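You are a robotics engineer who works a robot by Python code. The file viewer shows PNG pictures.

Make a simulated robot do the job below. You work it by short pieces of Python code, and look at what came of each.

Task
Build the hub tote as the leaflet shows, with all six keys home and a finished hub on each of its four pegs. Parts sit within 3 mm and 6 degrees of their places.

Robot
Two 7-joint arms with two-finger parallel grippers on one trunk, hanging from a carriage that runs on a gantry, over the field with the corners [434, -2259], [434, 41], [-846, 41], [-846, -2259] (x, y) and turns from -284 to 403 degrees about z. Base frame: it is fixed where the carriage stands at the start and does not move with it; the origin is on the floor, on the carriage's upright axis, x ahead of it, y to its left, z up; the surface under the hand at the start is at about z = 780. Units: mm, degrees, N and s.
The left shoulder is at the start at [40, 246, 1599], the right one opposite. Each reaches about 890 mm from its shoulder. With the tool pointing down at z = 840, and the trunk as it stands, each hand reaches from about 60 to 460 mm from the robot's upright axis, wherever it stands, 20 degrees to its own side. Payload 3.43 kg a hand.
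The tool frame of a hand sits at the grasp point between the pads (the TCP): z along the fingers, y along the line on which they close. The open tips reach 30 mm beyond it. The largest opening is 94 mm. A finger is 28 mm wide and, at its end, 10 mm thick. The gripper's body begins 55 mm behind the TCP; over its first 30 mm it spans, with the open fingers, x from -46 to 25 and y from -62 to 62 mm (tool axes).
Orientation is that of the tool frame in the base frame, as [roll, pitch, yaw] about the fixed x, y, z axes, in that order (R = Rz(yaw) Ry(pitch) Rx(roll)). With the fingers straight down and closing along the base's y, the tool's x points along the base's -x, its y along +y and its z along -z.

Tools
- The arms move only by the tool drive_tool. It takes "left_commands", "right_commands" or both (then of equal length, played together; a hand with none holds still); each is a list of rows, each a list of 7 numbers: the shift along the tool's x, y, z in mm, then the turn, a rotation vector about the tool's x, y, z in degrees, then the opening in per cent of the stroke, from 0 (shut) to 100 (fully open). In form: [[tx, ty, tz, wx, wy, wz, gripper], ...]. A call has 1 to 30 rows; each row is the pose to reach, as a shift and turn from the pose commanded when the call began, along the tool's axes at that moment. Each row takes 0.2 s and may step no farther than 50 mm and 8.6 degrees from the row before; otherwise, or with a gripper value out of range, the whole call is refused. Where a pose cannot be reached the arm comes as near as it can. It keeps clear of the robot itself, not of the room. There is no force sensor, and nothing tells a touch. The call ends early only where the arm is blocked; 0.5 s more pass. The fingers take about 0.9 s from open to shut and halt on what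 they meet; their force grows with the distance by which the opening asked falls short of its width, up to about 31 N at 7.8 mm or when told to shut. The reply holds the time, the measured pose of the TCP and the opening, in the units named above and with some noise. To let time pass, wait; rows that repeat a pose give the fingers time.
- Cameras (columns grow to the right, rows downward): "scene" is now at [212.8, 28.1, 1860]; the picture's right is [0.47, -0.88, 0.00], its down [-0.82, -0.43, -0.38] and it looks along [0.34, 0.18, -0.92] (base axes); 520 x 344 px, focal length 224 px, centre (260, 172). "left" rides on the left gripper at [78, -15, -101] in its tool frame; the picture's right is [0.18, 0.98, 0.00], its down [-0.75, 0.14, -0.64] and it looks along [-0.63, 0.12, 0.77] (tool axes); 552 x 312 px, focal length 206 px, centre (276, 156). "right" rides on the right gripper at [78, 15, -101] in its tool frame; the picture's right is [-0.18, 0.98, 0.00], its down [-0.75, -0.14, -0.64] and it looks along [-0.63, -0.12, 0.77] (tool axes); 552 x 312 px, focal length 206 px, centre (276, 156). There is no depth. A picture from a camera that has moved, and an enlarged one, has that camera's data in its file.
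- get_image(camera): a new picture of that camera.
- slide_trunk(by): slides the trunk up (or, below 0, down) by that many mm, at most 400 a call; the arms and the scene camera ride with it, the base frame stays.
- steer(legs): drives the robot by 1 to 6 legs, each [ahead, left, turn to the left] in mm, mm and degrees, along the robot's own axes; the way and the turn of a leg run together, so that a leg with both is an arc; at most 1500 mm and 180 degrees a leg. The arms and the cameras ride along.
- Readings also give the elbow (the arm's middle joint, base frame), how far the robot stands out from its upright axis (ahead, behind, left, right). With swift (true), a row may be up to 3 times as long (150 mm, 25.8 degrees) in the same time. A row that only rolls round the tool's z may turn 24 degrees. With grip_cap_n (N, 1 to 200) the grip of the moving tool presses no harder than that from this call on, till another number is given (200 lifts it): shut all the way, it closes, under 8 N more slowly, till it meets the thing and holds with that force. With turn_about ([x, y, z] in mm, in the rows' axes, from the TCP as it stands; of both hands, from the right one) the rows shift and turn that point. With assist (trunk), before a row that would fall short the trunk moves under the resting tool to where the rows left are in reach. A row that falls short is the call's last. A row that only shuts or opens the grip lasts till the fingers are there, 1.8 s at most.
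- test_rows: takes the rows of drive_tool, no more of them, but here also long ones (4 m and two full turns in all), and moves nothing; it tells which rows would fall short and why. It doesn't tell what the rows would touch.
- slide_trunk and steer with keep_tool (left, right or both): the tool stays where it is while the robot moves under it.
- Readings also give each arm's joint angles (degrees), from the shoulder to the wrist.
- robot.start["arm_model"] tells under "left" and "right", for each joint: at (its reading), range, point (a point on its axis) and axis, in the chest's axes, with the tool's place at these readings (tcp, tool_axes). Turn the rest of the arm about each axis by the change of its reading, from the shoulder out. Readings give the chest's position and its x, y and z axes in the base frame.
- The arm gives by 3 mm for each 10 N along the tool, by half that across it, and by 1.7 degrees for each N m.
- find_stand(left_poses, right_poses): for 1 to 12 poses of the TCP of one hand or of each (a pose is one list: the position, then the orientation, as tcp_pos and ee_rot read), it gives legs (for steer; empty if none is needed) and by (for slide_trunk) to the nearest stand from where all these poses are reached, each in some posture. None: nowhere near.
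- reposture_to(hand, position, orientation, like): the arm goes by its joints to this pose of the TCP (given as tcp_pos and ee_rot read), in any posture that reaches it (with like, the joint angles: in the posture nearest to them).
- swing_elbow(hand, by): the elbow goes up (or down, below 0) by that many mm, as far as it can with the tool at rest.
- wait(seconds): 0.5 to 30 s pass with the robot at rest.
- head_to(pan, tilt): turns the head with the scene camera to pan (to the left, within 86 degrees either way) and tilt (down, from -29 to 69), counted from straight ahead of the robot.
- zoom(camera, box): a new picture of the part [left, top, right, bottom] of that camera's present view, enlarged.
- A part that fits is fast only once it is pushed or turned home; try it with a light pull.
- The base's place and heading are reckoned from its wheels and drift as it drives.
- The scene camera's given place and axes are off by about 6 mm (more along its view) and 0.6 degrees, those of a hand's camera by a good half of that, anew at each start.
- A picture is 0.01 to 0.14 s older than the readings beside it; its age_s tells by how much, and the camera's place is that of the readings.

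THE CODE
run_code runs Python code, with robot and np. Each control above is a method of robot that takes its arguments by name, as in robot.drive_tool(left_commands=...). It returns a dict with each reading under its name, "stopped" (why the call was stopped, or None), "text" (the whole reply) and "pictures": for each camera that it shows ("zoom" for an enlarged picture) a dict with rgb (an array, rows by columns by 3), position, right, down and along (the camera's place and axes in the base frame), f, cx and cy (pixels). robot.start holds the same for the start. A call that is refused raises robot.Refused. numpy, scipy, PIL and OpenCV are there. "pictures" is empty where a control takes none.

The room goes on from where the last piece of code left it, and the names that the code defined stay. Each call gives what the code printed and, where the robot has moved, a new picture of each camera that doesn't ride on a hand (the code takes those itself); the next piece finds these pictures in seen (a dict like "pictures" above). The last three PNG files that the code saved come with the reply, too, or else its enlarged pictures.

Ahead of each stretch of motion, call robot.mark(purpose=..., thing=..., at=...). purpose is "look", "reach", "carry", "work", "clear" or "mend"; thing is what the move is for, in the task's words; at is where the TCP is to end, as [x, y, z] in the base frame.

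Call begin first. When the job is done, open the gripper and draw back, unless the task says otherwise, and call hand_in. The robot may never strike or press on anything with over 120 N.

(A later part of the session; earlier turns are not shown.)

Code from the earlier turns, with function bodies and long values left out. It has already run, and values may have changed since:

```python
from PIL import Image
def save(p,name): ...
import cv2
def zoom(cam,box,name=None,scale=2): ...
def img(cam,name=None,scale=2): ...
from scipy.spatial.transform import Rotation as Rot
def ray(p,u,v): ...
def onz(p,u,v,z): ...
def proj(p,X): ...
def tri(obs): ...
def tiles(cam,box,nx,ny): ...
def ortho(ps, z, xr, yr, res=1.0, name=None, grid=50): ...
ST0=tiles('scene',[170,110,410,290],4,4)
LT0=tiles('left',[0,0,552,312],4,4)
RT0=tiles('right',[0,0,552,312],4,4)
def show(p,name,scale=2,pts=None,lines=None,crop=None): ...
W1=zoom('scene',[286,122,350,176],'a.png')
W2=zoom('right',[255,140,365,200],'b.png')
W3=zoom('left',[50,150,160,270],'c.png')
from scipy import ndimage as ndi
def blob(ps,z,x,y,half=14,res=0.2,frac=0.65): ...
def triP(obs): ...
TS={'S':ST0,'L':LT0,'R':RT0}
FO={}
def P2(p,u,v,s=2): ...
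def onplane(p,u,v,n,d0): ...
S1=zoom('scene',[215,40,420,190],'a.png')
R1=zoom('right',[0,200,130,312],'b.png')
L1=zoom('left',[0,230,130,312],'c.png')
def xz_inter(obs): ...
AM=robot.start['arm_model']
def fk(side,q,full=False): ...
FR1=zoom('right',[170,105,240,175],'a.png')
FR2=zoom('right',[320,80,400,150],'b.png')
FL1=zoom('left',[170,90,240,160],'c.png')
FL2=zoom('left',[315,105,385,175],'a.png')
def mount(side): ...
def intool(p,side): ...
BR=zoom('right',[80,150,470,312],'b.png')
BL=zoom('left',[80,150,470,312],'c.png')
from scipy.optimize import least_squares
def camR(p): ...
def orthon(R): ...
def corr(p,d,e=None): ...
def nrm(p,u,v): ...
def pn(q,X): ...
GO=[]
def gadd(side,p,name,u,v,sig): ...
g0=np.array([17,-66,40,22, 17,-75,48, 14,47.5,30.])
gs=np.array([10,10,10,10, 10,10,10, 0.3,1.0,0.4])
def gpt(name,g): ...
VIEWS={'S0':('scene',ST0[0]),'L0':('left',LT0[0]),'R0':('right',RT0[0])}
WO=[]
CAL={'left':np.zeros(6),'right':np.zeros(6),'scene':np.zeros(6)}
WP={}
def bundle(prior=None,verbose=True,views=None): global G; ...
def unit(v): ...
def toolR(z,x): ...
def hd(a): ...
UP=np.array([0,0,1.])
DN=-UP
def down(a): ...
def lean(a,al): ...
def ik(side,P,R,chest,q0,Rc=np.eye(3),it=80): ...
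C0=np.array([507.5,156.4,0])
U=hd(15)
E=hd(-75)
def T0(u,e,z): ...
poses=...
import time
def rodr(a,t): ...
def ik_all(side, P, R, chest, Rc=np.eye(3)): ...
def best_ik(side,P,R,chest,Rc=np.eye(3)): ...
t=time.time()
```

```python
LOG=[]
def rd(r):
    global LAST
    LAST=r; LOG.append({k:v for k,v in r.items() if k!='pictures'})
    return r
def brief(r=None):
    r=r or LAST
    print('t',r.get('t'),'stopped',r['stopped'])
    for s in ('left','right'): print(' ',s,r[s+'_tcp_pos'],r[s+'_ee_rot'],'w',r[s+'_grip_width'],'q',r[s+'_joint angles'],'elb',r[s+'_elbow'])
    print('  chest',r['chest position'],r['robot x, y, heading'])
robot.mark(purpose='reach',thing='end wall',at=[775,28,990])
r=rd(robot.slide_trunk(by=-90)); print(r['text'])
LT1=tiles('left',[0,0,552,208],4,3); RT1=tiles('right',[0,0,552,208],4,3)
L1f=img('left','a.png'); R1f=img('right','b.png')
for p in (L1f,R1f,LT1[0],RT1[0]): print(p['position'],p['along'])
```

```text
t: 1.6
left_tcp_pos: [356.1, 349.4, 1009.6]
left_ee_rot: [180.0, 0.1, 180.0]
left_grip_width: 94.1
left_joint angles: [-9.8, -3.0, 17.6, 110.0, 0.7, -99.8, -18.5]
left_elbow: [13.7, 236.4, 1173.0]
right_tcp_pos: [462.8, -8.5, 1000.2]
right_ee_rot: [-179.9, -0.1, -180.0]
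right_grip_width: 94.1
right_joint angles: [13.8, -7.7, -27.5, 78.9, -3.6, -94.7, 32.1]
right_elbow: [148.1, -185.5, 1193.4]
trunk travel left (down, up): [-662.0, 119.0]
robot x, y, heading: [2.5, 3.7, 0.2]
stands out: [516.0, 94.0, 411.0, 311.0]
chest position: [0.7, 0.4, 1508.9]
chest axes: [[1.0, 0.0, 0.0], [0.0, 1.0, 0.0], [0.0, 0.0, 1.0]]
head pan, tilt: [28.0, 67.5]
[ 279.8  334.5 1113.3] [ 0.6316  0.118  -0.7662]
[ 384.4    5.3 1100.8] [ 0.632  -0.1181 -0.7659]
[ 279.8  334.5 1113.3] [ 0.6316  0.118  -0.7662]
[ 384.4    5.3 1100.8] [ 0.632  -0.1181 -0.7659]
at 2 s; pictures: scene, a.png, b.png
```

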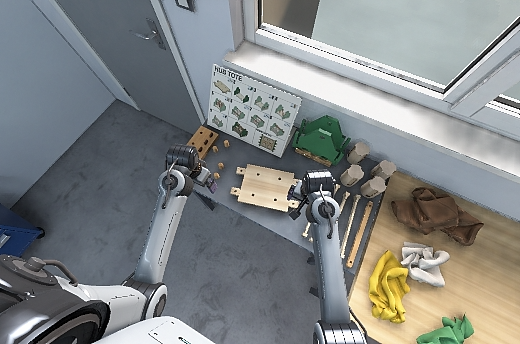

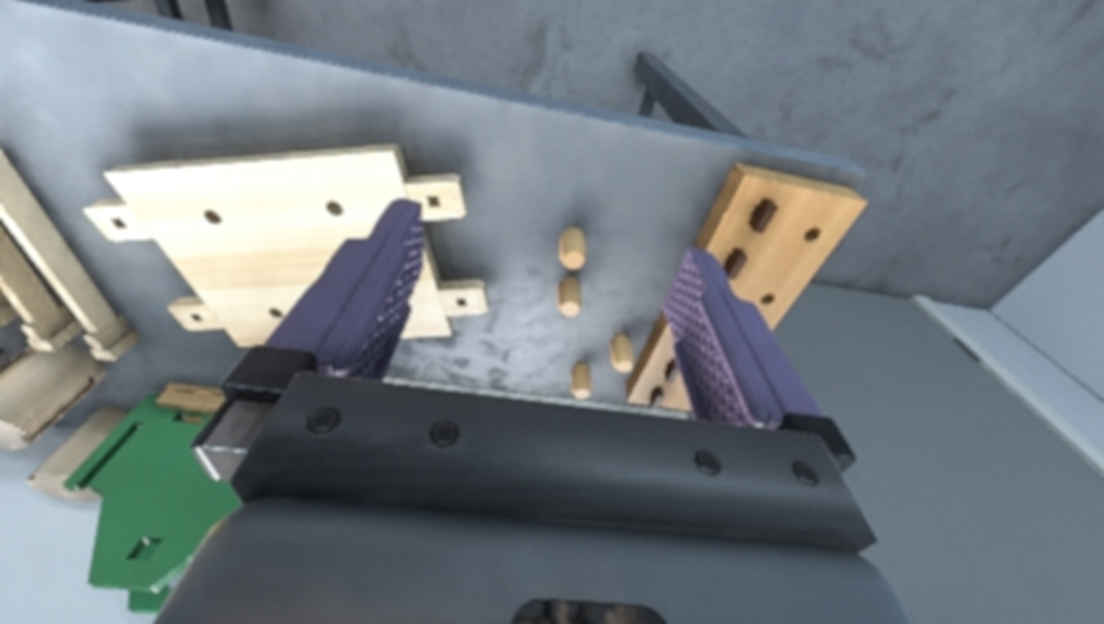

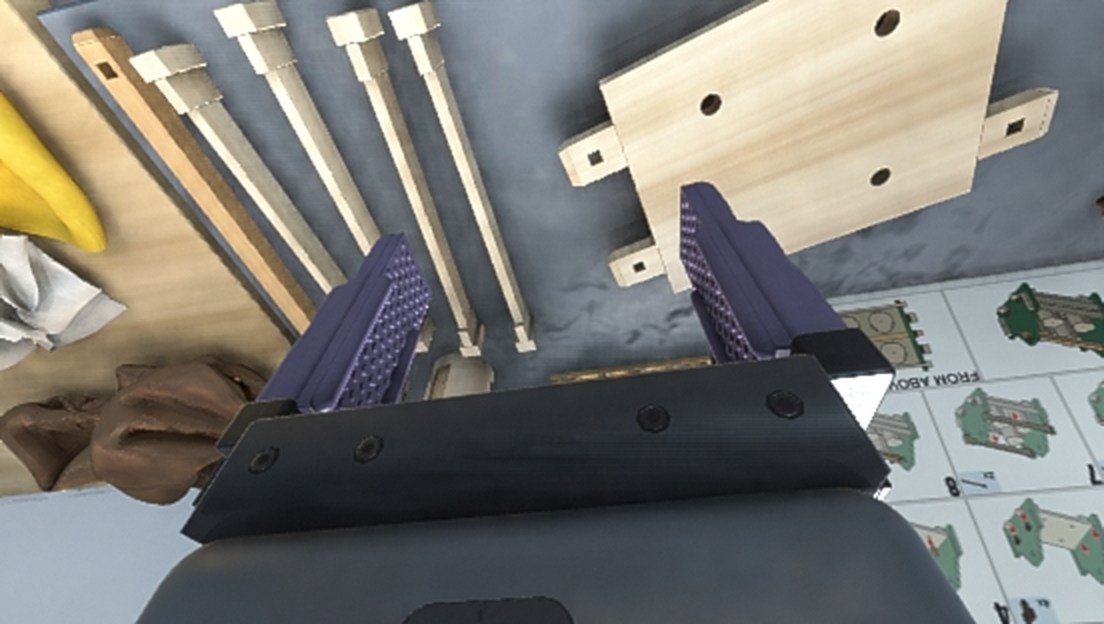

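```python
ST1=tiles('scene',[170,100,410,290],4,4)
def cc(ps,cam): return [corr(p,CAL[cam]) for p in ps]
def addview(vid,cam,ps,names,half=10,sig=0.0005,view=True):
    if view: VIEWS[vid]=(cam,ps[0])
    q=cc(ps,cam); th=[]
    for n in names:
        X=WP[n]
        try: P,a=blob(q,X[2],X[0],X[1],half=half)
        except Exception as ex: print(n,'fail'); continue
        print(vid,n,(P-X).round(1),round(a))
        WO.append((vid,n,pn(q[0],P),sig))
addview('L1','left',LT1,['h2','h3','h4','q1','q2','q3','q4'])
addview('R1','right',RT1,['h1','h3','h4','q1','q2','q4'])
addview('S1','scene',ST1,['h1','h2','h3','h4','q1','q3','q4'])
for v in VIEWS: VIEWS[v]=(VIEWS[v][0],VIEWS[v][1],np.array([.8,.8,.8,.07,.07,.07]))
def plateprior(W):
    zs=[W[k][2] for k in W if k[0] in 'hq' and len(k)==2]; return [(z-np.mean(zs))/0.15 for z in zs]
bundle(plateprior);
```

```text
L1 h2 [ 3.1 -1.2  0. ] 131
L1 h3 [ 2.5 -0.6  0. ] 133
L1 h4 [ 2.6 -1.2  0. ] 132
L1 q1 [ 2.8 -0.3  0. ] 84
L1 q2 [ 3.2 -1.5  0. ] 81
L1 q3 [ 2.3 -0.3  0. ] 84
L1 q4 [ 2.7 -1.5  0. ] 83
R1 h1 [-1.8 -1.2  0. ] 135
R1 h3 [-1.4 -1.5  0. ] 133
R1 h4 [-1.4 -0.8  0. ] 135
R1 q1 [-2.  -1.9  0. ] 85
R1 q2 [-1.8 -0.5  0. ] 85
R1 q4 [-1.3 -0.5  0. ] 85
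S1 h1 [ 0.5 -0.2  0. ] 138
S1 h2 [ 0.6 -0.2  0. ] 136
S1 h3 [ 0.3 -0.2  0. ] 138
S1 h4 [ 0.5 -0.4  0. ] 138
S1 q1 [0.4 0.2 0. ] 88
S1 q3 [ 0.4 -0.2  0. ] 88
S1 q4 [ 0.5 -0.4  0. ] 88
left [ 0.2  -2.94 -3.27  0.23 -0.26 -0.1 ] sd [0.21 0.47 1.63 0.13 0.08 0.06]
right [ 2.03  0.7   2.16  0.01  0.22 -0.19] sd [0.23 0.48 1.57 0.13 0.08 0.06]
scene [-1.52  1.3  11.93 -0.17 -0.12  0.34] sd [4.15 4.06 2.56 0.23 0.23 0.12]
g [ 24.52 -64.53  39.72  21.77  24.06 -74.67  47.14  13.97  48.17  29.95]
grip res [1.  0.7 0.7 1.1 0.2 0.9 0.7 0.4 0.2 0.3 0.9 0.3 1.2 1.4 0.1 3.7 0.2 0.7 0.6 0.4]
big world res []
L0 [-0.22 -0.05 -0.29 -0.    0.03 -0.01]
L1 [-1.16 -0.08 -0.81  0.01  0.05  0.  ]
R0 [ 0.49 -0.1   0.35 -0.   -0.03 -0.  ]
R1 [ 0.82  0.19  0.91  0.05 -0.05 -0.04]
S0 [ 0.03 -0.01 -0.05 -0.   -0.   -0.  ]
S1 [-0.03  0.05 -0.08  0.01  0.01 -0.  ]
h1 [542.8 217.2 814.9]; h2 [568.6 120.8 814.9]; h3 [446.5 191.5 814.9]; h4 [472.2  95.1 814.9]; q1 [522.6 293.5 814.9]; q2 [588.8  44.6 814.9]; q3 [426.2 267.8 814.9]; q4 [492.5  18.8 814.9];
at 2 s; pictures: 127_zoom.png, 128_zoom.png, 129_zoom.png
```

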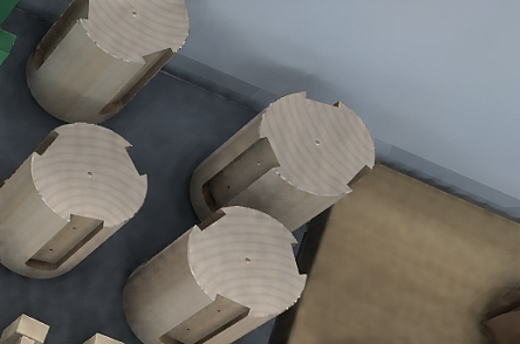

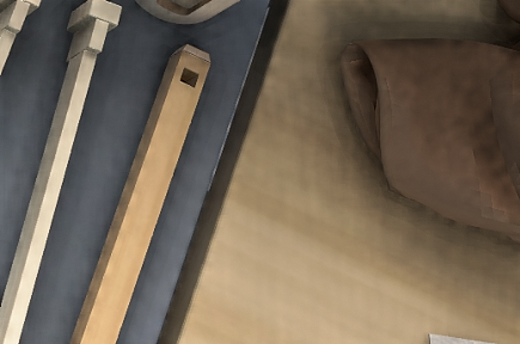

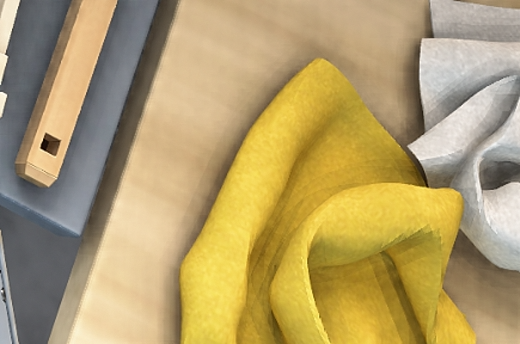

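```python
def view(vid,ps,e): return [corr(p,CAL[VIEWS[vid][0]],e[vid]) for p in ps]
EV=bundle(plateprior,verbose=False)
qS0,qL0,qR0,qS1,qL1,qR1=[view(v,t,EV) for v,t in zip(('S0','L0','R0','S1','L1','R1'),(ST0,LT0,RT0,ST1,LT1,RT1))]
def rect(ps,O,ax,ay,xr,yr,res,name=None,grid=10,lab=True):
    # picture of the plane O + a*ax + b*ay ; a to the right, b upward
    a=np.arange(xr[0],xr[1],res); b=np.arange(yr[1],yr[0],-res); A,B=np.meshgrid(a,b)
    P=np.array(O,float)+A[...,None]*np.array(ax,float)+B[...,None]*np.array(ay,float)
    out=np.zeros(A.shape+(3,),np.uint8)
    for p in ps:
        uv=proj(p,P).astype(np.float32); h,w=p['rgb'].shape[:2]
        m=(uv[...,0]>=0.5)&(uv[...,0]<w-0.5)&(uv[...,1]>=0.5)&(uv[...,1]<h-0.5)&(((P-p['position'])@p['along'])>0)
        if not m.any(): continue
        o=cv2.remap(np.asarray(p['rgb']).astype(np.uint8),uv[...,0]-0.5,uv[...,1]-0.5,cv2.INTER_CUBIC); out[m]=o[m]
    if grid:
        for g in np.arange(np.ceil(xr[0]/grid)*grid,xr[1],grid):
            c=int(round((g-xr[0])/res))
            if c<out.shape[1]:
                out[::5,c]=(255,0,0)
                if lab: cv2.putText(out,'%g'%g,(c+2,11),0,0.35,(255,255,0),1)
        for g in np.arange(np.ceil(yr[0]/grid)*grid,yr[1],grid):
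            r=int(round((yr[1]-g)/res))
            if r<out.shape[0]:
                out[r,::5]=(255,0,0)
                if lab: cv2.putText(out,'%g'%g,(2,r-2),0,0.35,(255,255,0),1)
    if name: Image.fromarray(out).save(name)
    return out
def hp(o):
    g=o.astype(float).mean(2); return ndi.gaussian_filter(g,1.5)-ndi.gaussian_filter(g,8)
for reg,(A,B) in [(((640,720),(-30,60)),(qR0,qS1)),(((640,720),(-30,60)),(qR0,qR1)),(((590,675),(280,390)),(qL0,qS1)),(((590,675),(280,390)),(qL0,qR0))]:
    zs=np.arange(770,792,1.); sc=[]
    for z in zs:
        a=hp(ortho(A,z,*reg,0.7,grid=0)); b=hp(ortho(B,z,*reg,0.7,grid=0)); sc.append((a*b).sum()/np.sqrt((a*a).sum()*(b*b).sum()))
    print(zs[np.argmax(sc)],round(max(sc),2))
hs=np.array([WP[k] for k in ('h1','h2','h3','h4','q1','q2','q3','q4')]); C0=hs.mean(0); ZT=C0[2]; C0[2]=0
ev=unit(WP['q2']-WP['q1']+WP['q4']-WP['q3']); ang=np.degrees(np.arctan2(ev[1],ev[0])); print(C0,ZT,ang)
E=hd(ang);U=hd(ang+90)
rect(qS1,C0+UP*ZT,E,U,(-165,165),(-105,105),0.3,'a.png',grid=20)
rect(qR1,C0+UP*ZT,E,U,(-165,165),(-105,105),0.3,'b.png',grid=20)
rect(qL1,C0+UP*ZT,E,U,(-165,165),(-105,105),0.3,'c.png',grid=20);
```

```text
791.0 0.04
780.0 0.76
787.0 0.43
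782.0 0.7
[507.54226826 156.15499389   0.        ] 814.9072552891195 -75.10346600006895
at 2 s; pictures: a.png, b.png, c.png
```

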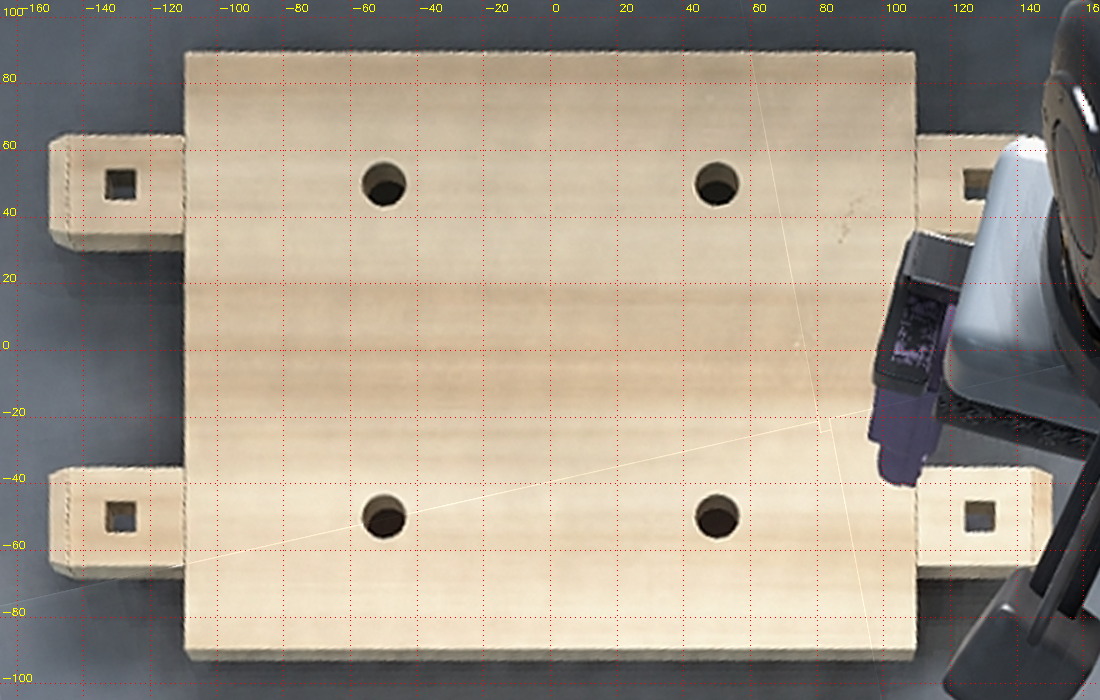

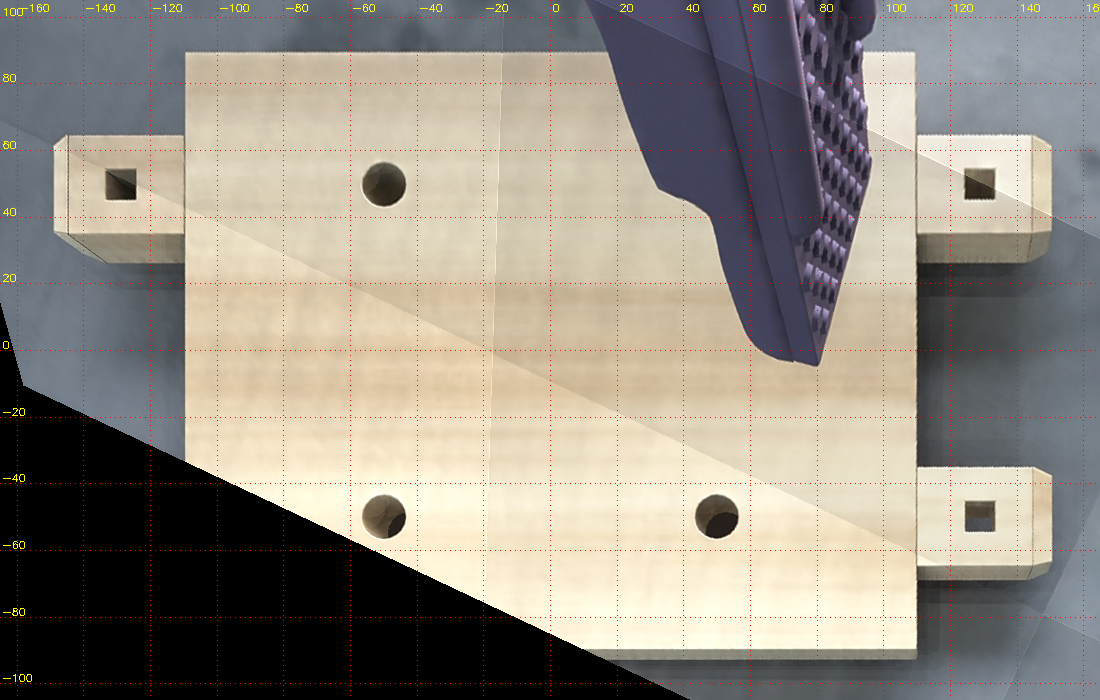

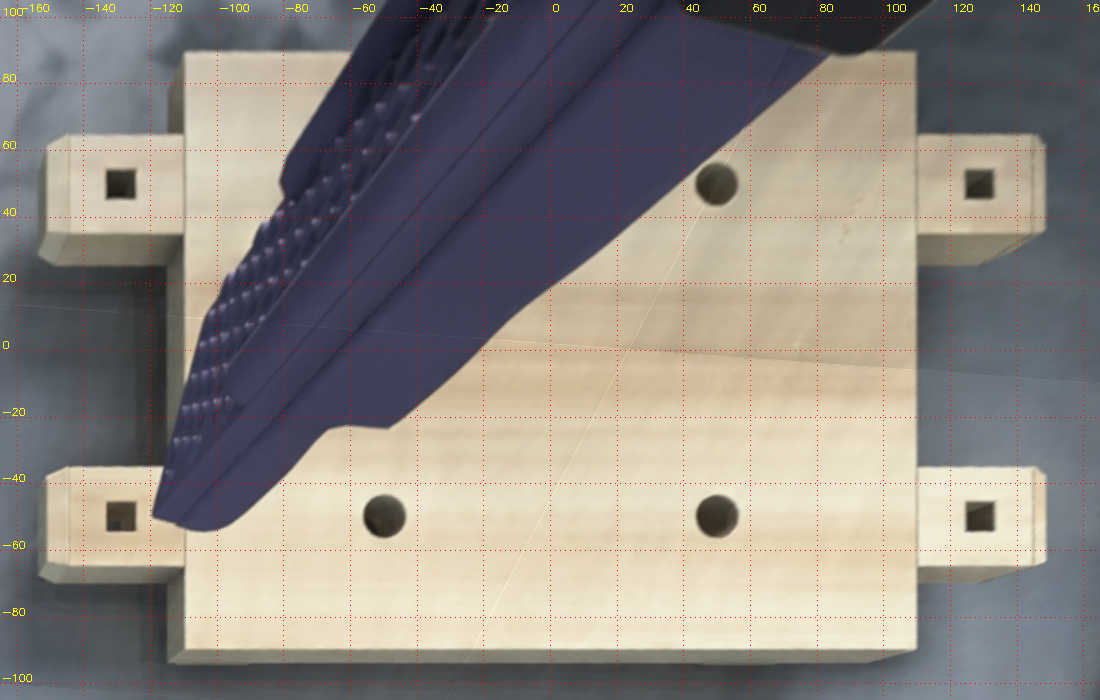

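```python
LW1=[corr(zoom('left',b),CAL['left'],EV['L1']) for b in ([20,180,130,250],[20,240,130,312])]
SW1=[corr(zoom('scene',b),CAL['scene'],EV['S1']) for b in ([285,108,360,175],)]
qW1=corr(W1,CAL['scene'],EV['S0']);qW2=corr(W2,CAL['right'],EV['R0']);qW3=corr(W3,CAL['left'],EV['L0'])
print(tri([P2(qW1,281,427),P2(qW2,839,303)]))
print(tri([P2(qW1,351,458),P2(qW2,709,319)]))
print(tri([P2(qW1,511,531),P2(qW2,433,353)]))
print(tri([P2(qW1,585,564),P2(qW2,311,371)]))
print('top right corner w1',tri([P2(qW1,604,318),P2(qW3,420,484)]))
print('top right corner w2',tri([P2(qW1,683,150),P2(qW3,489,567)]))
XW=765
rect(SW1,(XW,0,0),(0,-1,0),UP,(-160,110),(775,1010),0.3,'a.png',grid=20)
rect(LW1,(XW,0,0),(0,-1,0),UP,(-160,110),(775,1010),0.3,'b.png',grid=20)
rect([qW2],(XW,0,0),(0,-1,0),UP,(-160,110),(775,900),0.3,'c.png',grid=20);
```

```text
(array([759.6813485 ,  95.85080168, 823.23444855]), [0.2, 0.2])
(array([761.19498129,  65.14727452, 821.25191331]), [0.3, 0.3])
(array([761.21861882,  -3.52033099, 820.67431067]), [0.2, 0.2])
(array([760.7572826 , -34.57723658, 821.90561763]), [0.1, 0.1])
top right corner w1 (array([761.76644238,   4.29435164, 987.20984016]), [0.1, 0.1])
top right corner w2 (array([836.9631161 ,   4.4449929 , 987.59662627]), [0.0, 0.0])
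at 2 s; pictures: a.png, b.png, c.png
```

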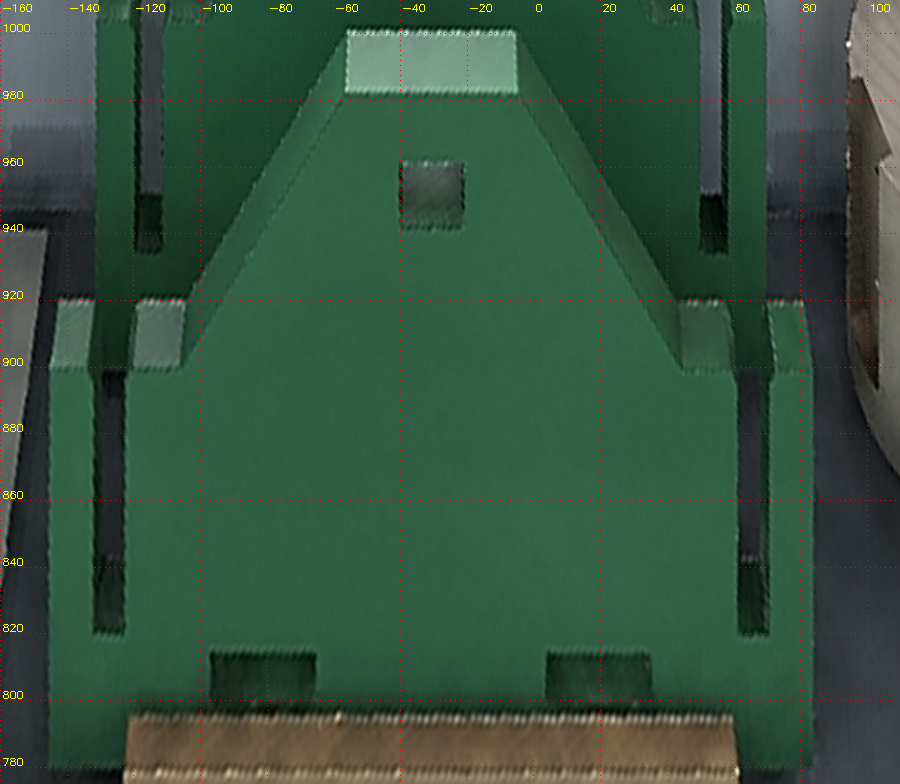

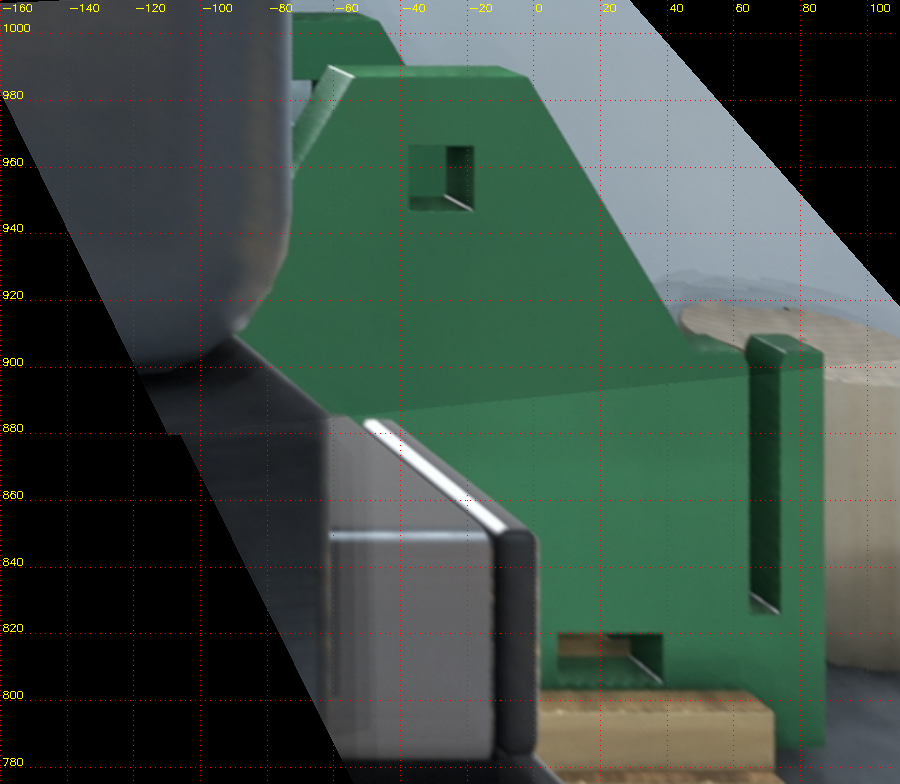

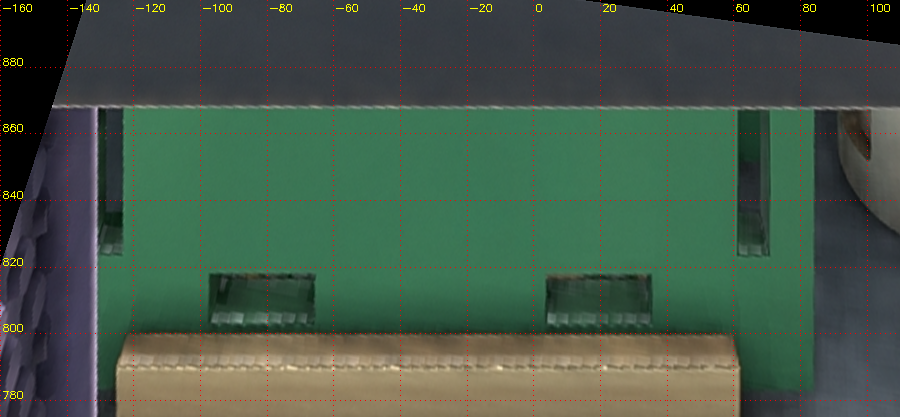

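```python
qS1z=corr(S1,CAL['scene'],EV['S0']);qL1z=corr(L1,CAL['left'],EV['L0']);qR1z=corr(R1,CAL['right'],EV['R0'])
print('sill top front',xz_inter([P2(qS1z,600,362),P2(qL1z,500,575)]))
print('sill bottom front',xz_inter([P2(qS1z,600,385),P2(qL1z,500,450)]),xz_inter([P2(qS1z,600,385),P2(qR1z,300,580)]))
print('room wall',onz(*P2(qS1z,133,128),1072).round())
XW=761
rect(SW1,(XW,30.5,787),(0,-1,0),UP,(-125,125),(-10,225),0.25,'a.png',grid=20)
rect(LW1,(XW,30.5,787),(0,-1,0),UP,(-125,125),(-10,225),0.25,'b.png',grid=20)
rect([qW2],(XW,30.5,787),(0,-1,0),UP,(-125,125),(-20,90),0.25,'c.png',grid=20);
```

```text
sill top front [ 848.3 1075.7]
sill bottom front [ 847.2 1047.8] [ 849.1 1045.3]
room wall [ 901.  536. 1072.]
at 2 s; pictures: a.png, b.png, c.png
```

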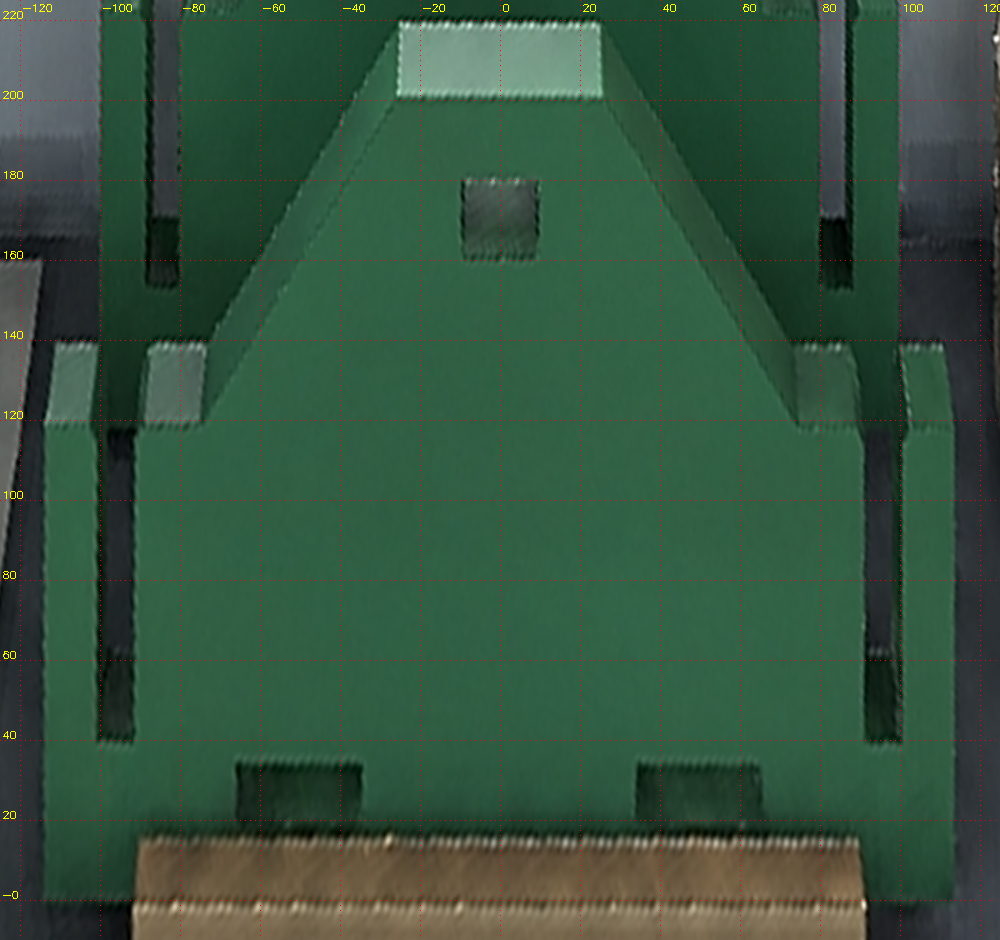

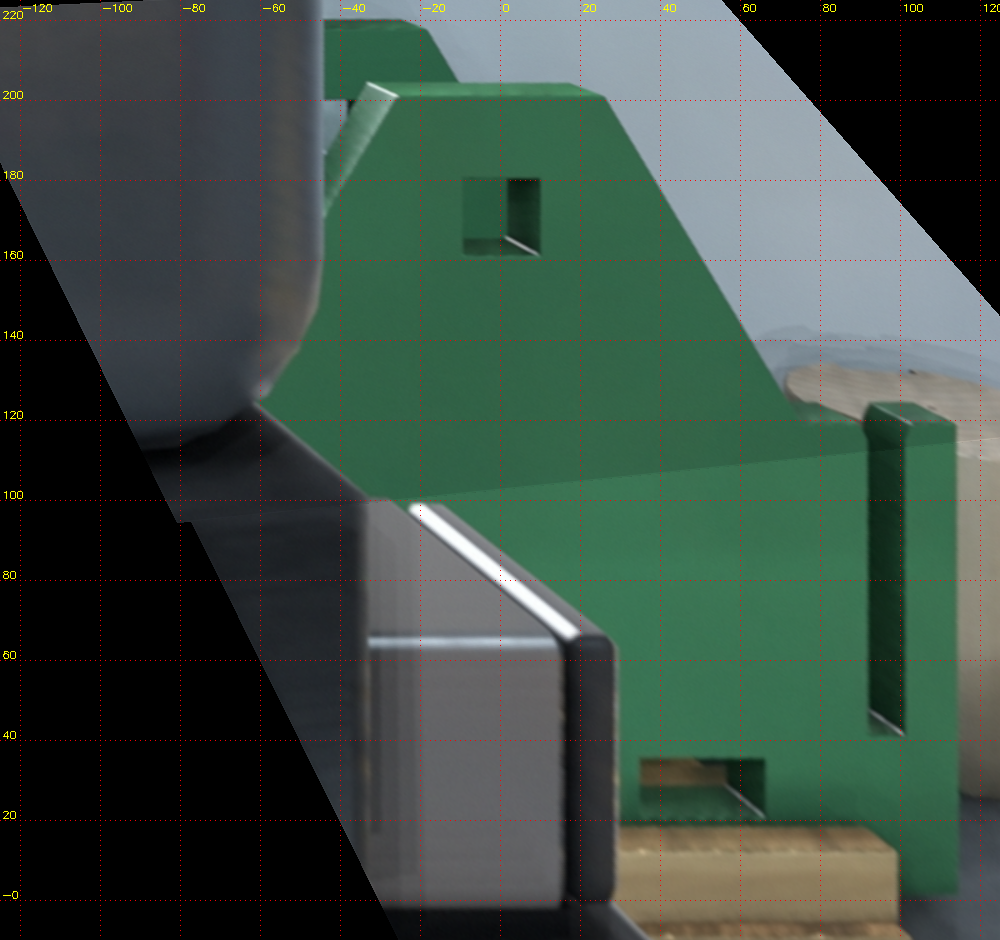

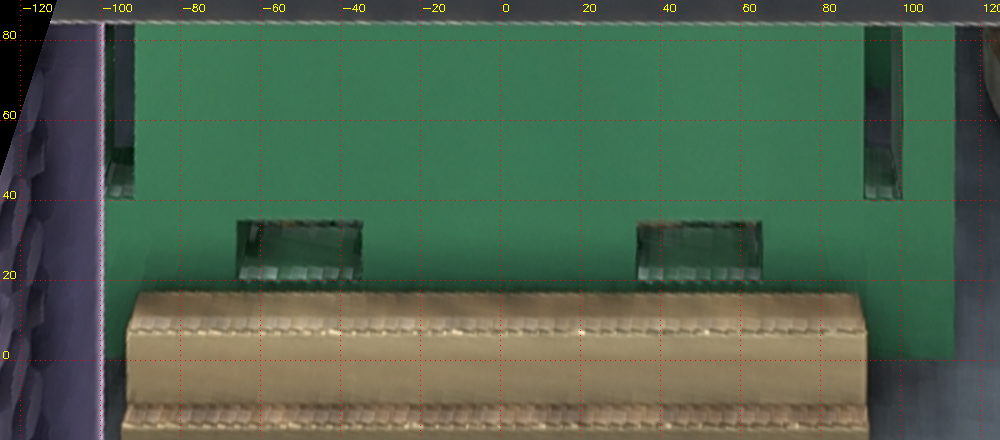

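```python
robot.mark(purpose='reach',thing='end wall',at=[768,30,995])
r=rd(robot.steer(legs=[[250,32,0]],keep_tool='right')); print(r['text'])
```

```text
t: 7.3
left_tcp_pos: [603.4, 381.7, 1010.4]
left_ee_rot: [180.0, 0.1, -179.9]
left_grip_width: 94.1
left_joint angles: [-9.8, -3.0, 17.6, 109.8, 0.7, -99.6, -18.5]
left_elbow: [258.4, 268.7, 1171.3]
right_tcp_pos: [462.6, -8.7, 999.4]
right_ee_rot: [-179.9, -0.1, -179.9]
right_grip_width: 94.1
right_joint angles: [-13.9, 16.3, -48.1, 117.4, 0.9, -96.1, 49.2]
right_elbow: [228.2, -286.7, 1180.4]
trunk travel left (down, up): [-662.0, 119.0]
robot x, y, heading: [243.1, 28.9, 0.0]
stands out: [405.0, 94.0, 411.0, 392.0]
chest position: [247.6, 32.0, 1509.0]
chest axes: [[1.0, 0.0015, 0.0002], [-0.0015, 1.0, 0.0], [-0.0002, 0.0, 1.0]]
head pan, tilt: [28.0, 67.5]
at 7 s; pictures: scene
```

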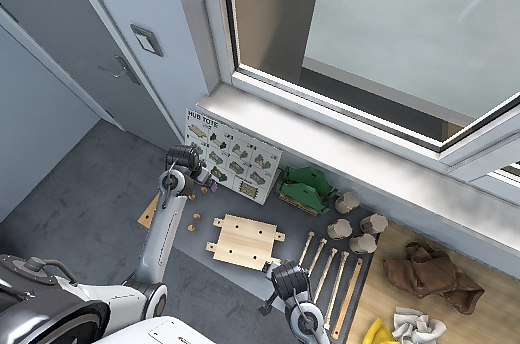

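```python
ST2=tiles('scene',[130,140,400,344],5,4); RT2=tiles('right',[0,0,552,208],4,3); LT2=tiles('left',[0,0,552,208],4,3)
addview('S2','scene',ST2,['h1','h2','h3','h4','q1','q2','q3'])
addview('R2','right',RT2,['h1','h3','h4','q1','q2','q4'])
L2f=img('left','b.png')
ortho(cc(ST2,'scene'),781,(340,900),(-380,660),1.0,'a.png');
print(ST2[0]['position'],ST2[0]['right'],ST1[0]['position'],ST1[0]['right'],RT2[0]['position'],LT2[0]['position'])
```

```text
S2 h1 [0.8 0.3 0. ] 135
S2 h2 [0.8 0.3 0. ] 135
S2 h3 [0.6 0.2 0. ] 135
S2 h4 [0.6 0.1 0. ] 134
S2 q1 [0.7 0.5 0. ] 88
S2 q2 [1.  0.2 0. ] 86
S2 q3 [0.5 0.4 0. ] 87
R2 h1 [-2.3 -0.9  0. ] 132
R2 h3 [-1.8 -0.6  0. ] 132
R2 h4 [-1.9 -0.3  0. ] 132
R2 q1 [-2.3 -1.2  0. ] 85
R2 q2 [-2.4 -0.1  0. ] 84
R2 q4 [-1.8  0.   0. ] 84
[ 461.1   60.1 1770.5] [ 0.4706 -0.8824  0.0001] [ 212.8   28.1 1770.5] [ 0.4692 -0.8831  0.    ] [ 383.5    5.5 1100.5] [ 526.3  366.4 1112. ]
at 7 s; pictures: b.png, a.png
```

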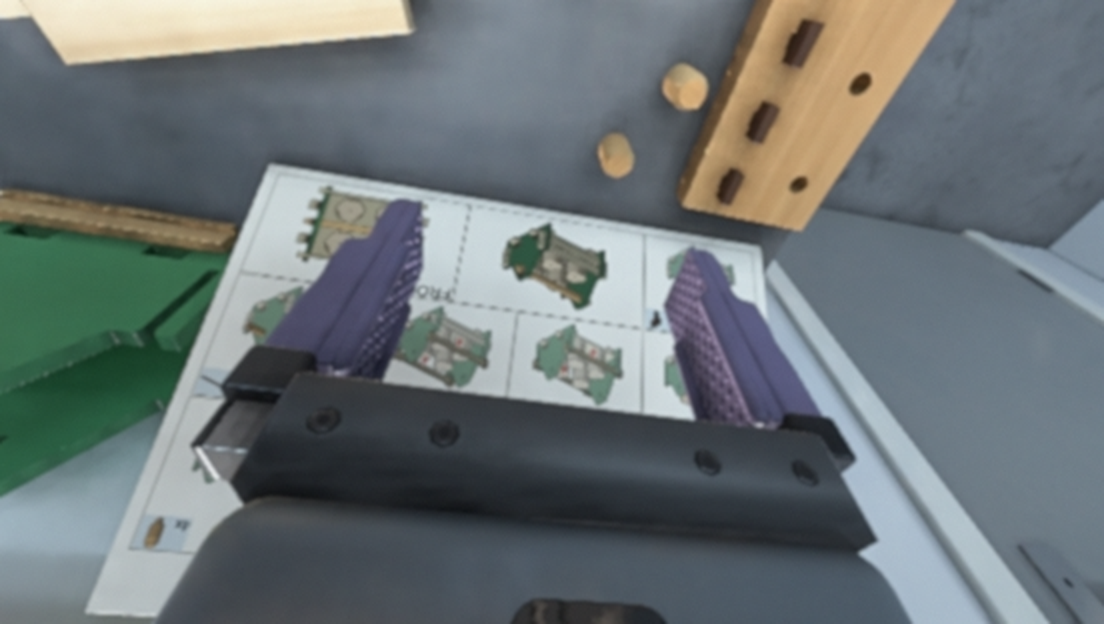

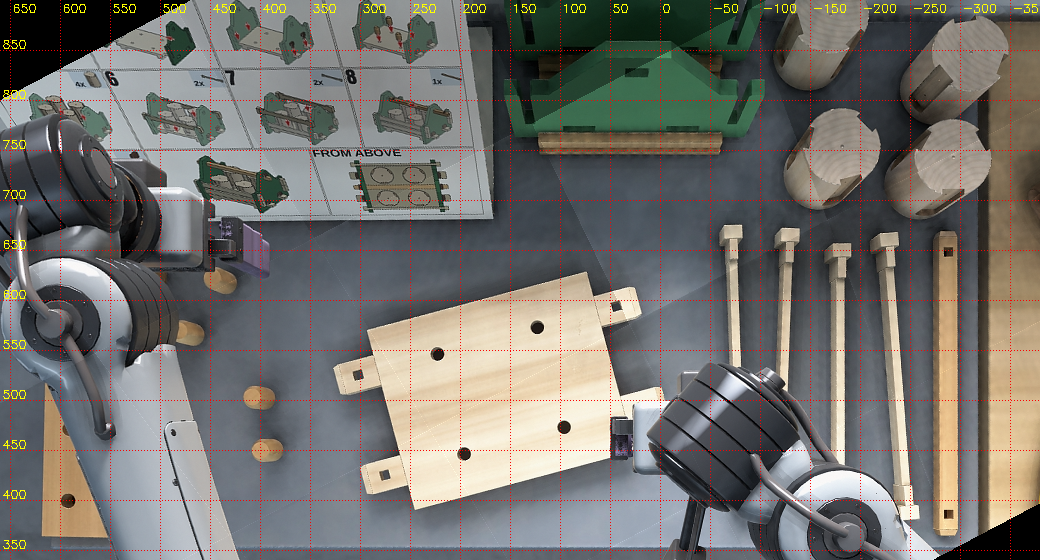

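```python
from scipy.spatial.transform import Slerp
def H(P,R): T=np.eye(4);T[:3,:3]=R;T[:3,3]=P;return T
def rpyR(a): return Rot.from_euler('xyz',a,degrees=True).as_matrix()
def rv(R): return np.degrees(Rot.from_matrix(R).as_rotvec())
def Rv(v): return Rot.from_rotvec(np.radians(v)).as_matrix()
def meas(side,r=None):
    r=r or LAST; return H(r[side+'_tcp_pos'],rpyR(r[side+'_ee_rot']))
def tool_from_cam(p,side):
    t,R=mount(side); Rt=orthon(camR(p))@R.T; return H(np.array(p['position'])-Rt@t,Rt)
class Arm:
    def __init__(s,side): s.side=side; s.g=100.; s.reset()
    def reset(s): s.D=np.eye(4); s.obs=[]; s.T0=meas(s.side); s.add(s.T0)
    def add(s,T,w=1.0):
        s.obs.append((s.D.copy(),T,w)); ob=s.obs[-40:]
        def f(x):
            T0=s.T0@H(x[:3],Rv(x[3:])); r=[]
            for D,M,w in ob:
                A=T0@D; r+=[w*(A[:3,3]-M[:3,3])/0.8,w*rv(A[:3,:3]@M[:3,:3].T)/0.12]
            return np.concatenate(r)
        x=least_squares(f,np.zeros(6)).x; s.T0=s.T0@H(x[:3],Rv(x[3:]))
    @property
    def T(s): return s.T0@s.D
    @property
    def P(s): return s.T[:3,3].copy()
    @property
    def R(s): return s.T[:3,:3].copy()
A={s:Arm(s) for s in ('left','right')}
A['left'].add(tool_from_cam(L2f,'left')); A['left'].add(H((605.1,381.2,1010.3),rpyR((180,0.05,179.92))),1.3)
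A['right'].add(tool_from_cam(RT2[0],'right'))
def dense(side,wps,blend=30):
    # wps: (P,R[,grip]); corners are rounded; returns dense P,R,g
    a=A[side]; Ps=[a.P];Rs=[a.R];gs=[a.g]
    for w in wps:
        Ps.append(np.array(w[0],float)); Rs.append(Rs[-1] if w[1] is None else w[1]); gs.append(w[2] if len(w)>2 and w[2] is not None else gs[-1])
    Ps=np.array(Ps); n=len(Ps)-1; sl=Slerp(np.arange(n+1),Rot.from_matrix(np.array(Rs)))
    t=np.linspace(0,n,n*120+1); P=np.stack([np.interp(t,np.arange(n+1),Ps[:,i]) for i in range(3)],1)
    Ls=np.linalg.norm(np.diff(Ps,axis=0),axis=1); bl=[blend]*n if np.isscalar(blend) else blend
    for k in range(1,n):
        b=min(bl[k-1],Ls[k-1]*0.5,Ls[k]*0.5)
        if b<1: continue
        t0=k-b/Ls[k-1];t1=k+b/Ls[k]; m=(t>=t0)&(t<=t1); u=np.where(t[m]<k,0.5*(t[m]-t0)/(k-t0),0.5+0.5*(t[m]-k)/(t1-k))[:,None]
        p0=Ps[k]+(Ps[k-1]-Ps[k])*b/Ls[k-1];p2=Ps[k]+(Ps[k+1]-Ps[k])*b/Ls[k]
        P[m]=(1-u)**2*p0+2*u*(1-u)*Ps[k]+u*u*p2
    return t,P,sl,np.interp(t,np.arange(n+1),gs)
def plan(side,wps,v=40,w=7.5,blend=30,n=None,acc=14):
    t,P,sl,g=dense(side,wps,blend); Rr=sl(t); nseg=len(wps)
    vs=np.array([v]*nseg if np.isscalar(v) else v,float); seg=np.minimum(t[:-1].astype(int),nseg-1)
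    dp=np.linalg.norm(np.diff(P,axis=0),axis=1); da=np.degrees((Rr[:-1].inv()*Rr[1:]).magnitude())
    ds=np.maximum(np.maximum(dp,da*45/w),1e-6); vm=np.where(dp>1e-9,np.minimum(45,vs[seg]*ds/np.maximum(dp,1e-9)),45)
    sp=np.r_[0.,np.minimum(vm[:-1],vm[1:]),0.]
    for i in range(len(ds)): sp[i+1]=min(sp[i+1],np.sqrt(sp[i]**2+2*acc*ds[i]))
    for i in range(len(ds)-1,-1,-1): sp[i]=min(sp[i],np.sqrt(sp[i+1]**2+2*acc*ds[i]))
    tt=np.r_[0,np.cumsum(ds/np.maximum((sp[:-1]+sp[1:])/2,1e-6))]; N=max(int(np.ceil(tt[-1])),n or 1)
    ti=np.interp(np.linspace(0,tt[-1],N+1)[1:],tt,t)
    return [(H([np.interp(x,t,P[:,i]) for i in range(3)],sl(min(x,t[-1])).as_matrix()),float(np.interp(x,t,g))) for x in ti]
def torows(side,path):
    Ti=np.linalg.inv(A[side].T); return [[*map(float,(Ti@T)[:3,3]),*map(float,rv((Ti@T)[:3,:3])),float(np.clip(g,0,100))] for T,g in path]
def test(**paths):
    kw={}
    for s,p in paths.items():
        if len(p)>30: p=[p[int(round(i))] for i in np.linspace(0,len(p)-1,30)]
        kw[s+'_commands']=torows(s,p)
    n=max(len(v) for v in kw.values())
    for k in kw: kw[k]=kw[k]+[kw[k][-1]]*(n-len(kw[k]))
    t=robot.test_rows(**kw)['text']; print('test:',t); return t.startswith('every row')
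def run(free=True,extra=None,quiet=False,**paths):
    n=max(len(p) for p in paths.values()); paths={s:p+[p[-1]]*(n-len(p)) for s,p in paths.items()}
    k=int(np.ceil(n/30)); cuts=np.linspace(0,n,k+1).round().astype(int); T00={s:A[s].T0.copy() for s in paths}
    for i in range(k):
        kw={s+'_commands':torows(s,p[cuts[i]:cuts[i+1]]) for s,p in paths.items()}
        r=rd(robot.drive_tool(**kw,**(extra or {})))
        for s in paths:
            row=kw[s+'_commands'][-1]; A[s].D=A[s].D@H(row[:3],Rv(row[3:6])); A[s].g=row[6]
        if r['stopped']:
            print('STOPPED',r['text'])
            for s in paths: A[s].reset()
            raise RuntimeError('stopped')
    for s in paths:
        M=meas(s); d=M[:3,3]-A[s].P; dr=rv(M[:3,:3]@A[s].R.T)
        if not quiet: print(s,'n',n,'cmd',A[s].P.round(1),'dev',d.round(1),dr.round(2),'w',r[s+'_grip_width'],'q',r[s+'_joint angles'],'chz',r['chest position'][2])
        fr=free if isinstance(free,bool) else s in free
        if fr and np.linalg.norm(d)<4: A[s].add(M)
    return r
def pc(mm): return mm/94*100
def setg(side,g,n=1): return [(A[side].T,g)]*n
def handpose(side,p,usecmd=True):
    Tc=tool_from_cam(p,side); M=meas(side); P=(Tc[:3,3]+M[:3,3]+1.2*A[side].P)/3.2 if usecmd else (Tc[:3,3]+M[:3,3])/2
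    return H(P,Rv(rv(M[:3,:3]@Tc[:3,:3].T)*0.4)@Tc[:3,:3])
def refit(p,side,T):
    t,R=mount(side); Rc=T[:3,:3]@R; q=dict(p); q.update(position=T[:3,3]+T[:3,:3]@t,right=Rc[:,0],down=Rc[:,1],along=Rc[:,2]); return q
def look(side,boxes=None,usecmd=True,name=None):
    p=img(side,name); T=handpose(side,p,usecmd)
    ps=[p]+[zoom(side,b) for b in (boxes or [])]
    return [refit(x,side,T) for x in ps],T
GRID=[[i*138,j*70,min(552,i*138+139),min(312,j*70+78)] for i in range(4) for j in range(3)]
pl=plan('left',[((768,30.5,1035),down(270),pc(46))]); print(len(pl)); test(left=pl)
pl2=plan('left',[((768,30.5,1035),down(270),pc(46)),((768,30.5,975),None),((768,30.5,1010),None),(T0(0,-165,1000),down(195))]); test(left=pl2)
```

```text
16
test: every row is in reach
test: left hand would fall short: row 26 (row 26: the arm would meet the robot's body; short by 8.0 mm and 1.0 degrees; another posture of the arm reaches the last pose; with assist the robot looks for a place from which the rows are in reach)
at 7 s; pictures: scene
```

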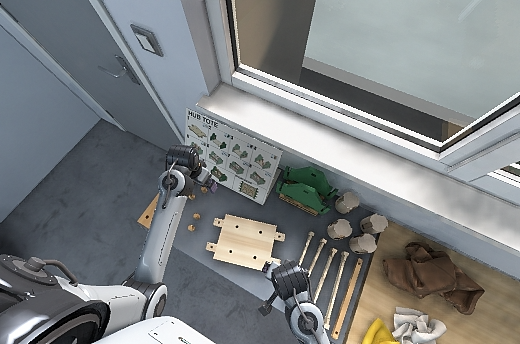

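```python
for cam in (270,90):
  for via in (None,(650,250,1010),(600,330,1010)):
    w=[((768,30.5,1035),down(cam),pc(46)),((768,30.5,975),None),((768,30.5,1010),None)]
    if via: w.append((via,down(230 if cam==270 else 150)))
    w.append((T0(0,-165,985),down(195))); w.append((T0(0,-117,970),down(195)))
    p=plan('left',w); print(cam,via,len(p),end=' '); test(left=p)
p=plan('left',[(T0(0,-165,985),down(195)),(T0(0,-117,970),down(195))]); test(left=p)
```

```text
270 None 29 test: every row is in reach
270 (650, 250, 1010) 29 test: left hand would fall short: row 26 (row 26: the arm would meet the robot's body; short by 10.0 mm and 2.0 degrees; another posture of the arm reaches the last pose; with assist the robot looks for a place from which the rows are in reach)
270 (600, 330, 1010) 32 test: every row is in reach
90 None 32 test: every row is in reach
90 (650, 250, 1010) 32 test: every row is in reach
90 (600, 330, 1010) 33 test: every row is in reach
test: every row is in reach
at 7 s; pictures: scene
```

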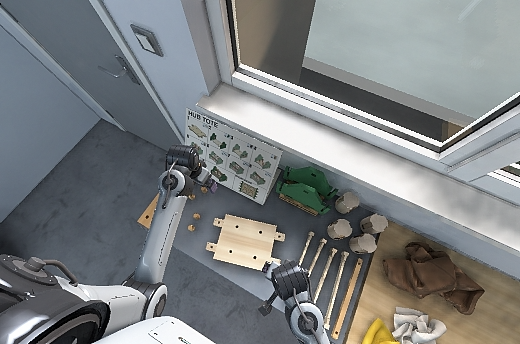

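```python
robot.mark(purpose='reach',thing='front end wall',at=[768,30.5,975])
run(left=plan('left',[((768,30.5,1035),down(90),pc(46))]))
LT3,T3=look('left',GRID,name='a.png')
def box(c,ax,half):
    c=np.array(c,float); a=[np.array(x,float)*h for x,h in zip(ax,half)]; Ls=[]
    for s in (-1,1):
        Ls.append([c+s*a[2]+i*a[0]+j*a[1] for i,j in ((1,1),(1,-1),(-1,-1),(-1,1),(1,1))])
    for i in (-1,1):
        for j in (-1,1): Ls.append([c+i*a[0]+j*a[1]-a[2],c+i*a[0]+j*a[1]+a[2]])
    return Ls
WOUT=[(114,0),(114,118.5),(100.7,118.5),(100.7,40),(91.3,40),(91.3,118.5),(74,118.5),(25.5,200)]
WOUT=WOUT+[(-a,b) for a,b in WOUT[::-1]]+[WOUT[0]]
def wall_lines(c,ua,up=UP,th=14):
    c=np.array(c,float); ua=np.array(ua,float); n=np.cross(ua,up); Ls=[]
    for s in (-th/2,th/2):
        o=c+n*s; Ls.append([o+ua*a+up*b for a,b in WOUT])
        for (a0,a1,b0,b1) in ((-9.65,9.65,160.3,179.7),(34.35,65.65,19.35,34.65),(-65.65,-34.35,19.35,34.65)):
            Ls.append([o+ua*a+up*b for a,b in ((a0,b0),(a1,b0),(a1,b1),(a0,b1),(a0,b0))])
    return Ls
z=look('left',[[190,40,370,200]])[0][1]
show(corr(z,CAL['left']),'b.png',lines=wall_lines((768,30.5,788),(0,1,0))+wall_lines((844,30.5,788),(0,1,0)))
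```

```text
left n 16 cmd [ 768.    30.5 1035. ] dev [ 0.1  0.2 -1.1] [-0.   0.1  0.1] w 45.6 q [24.4, -12.0, -20.2, 68.3, -20.5, -95.7, -46.2] chz 1509.3
at 11 s; pictures: scene, a.png, b.png
```

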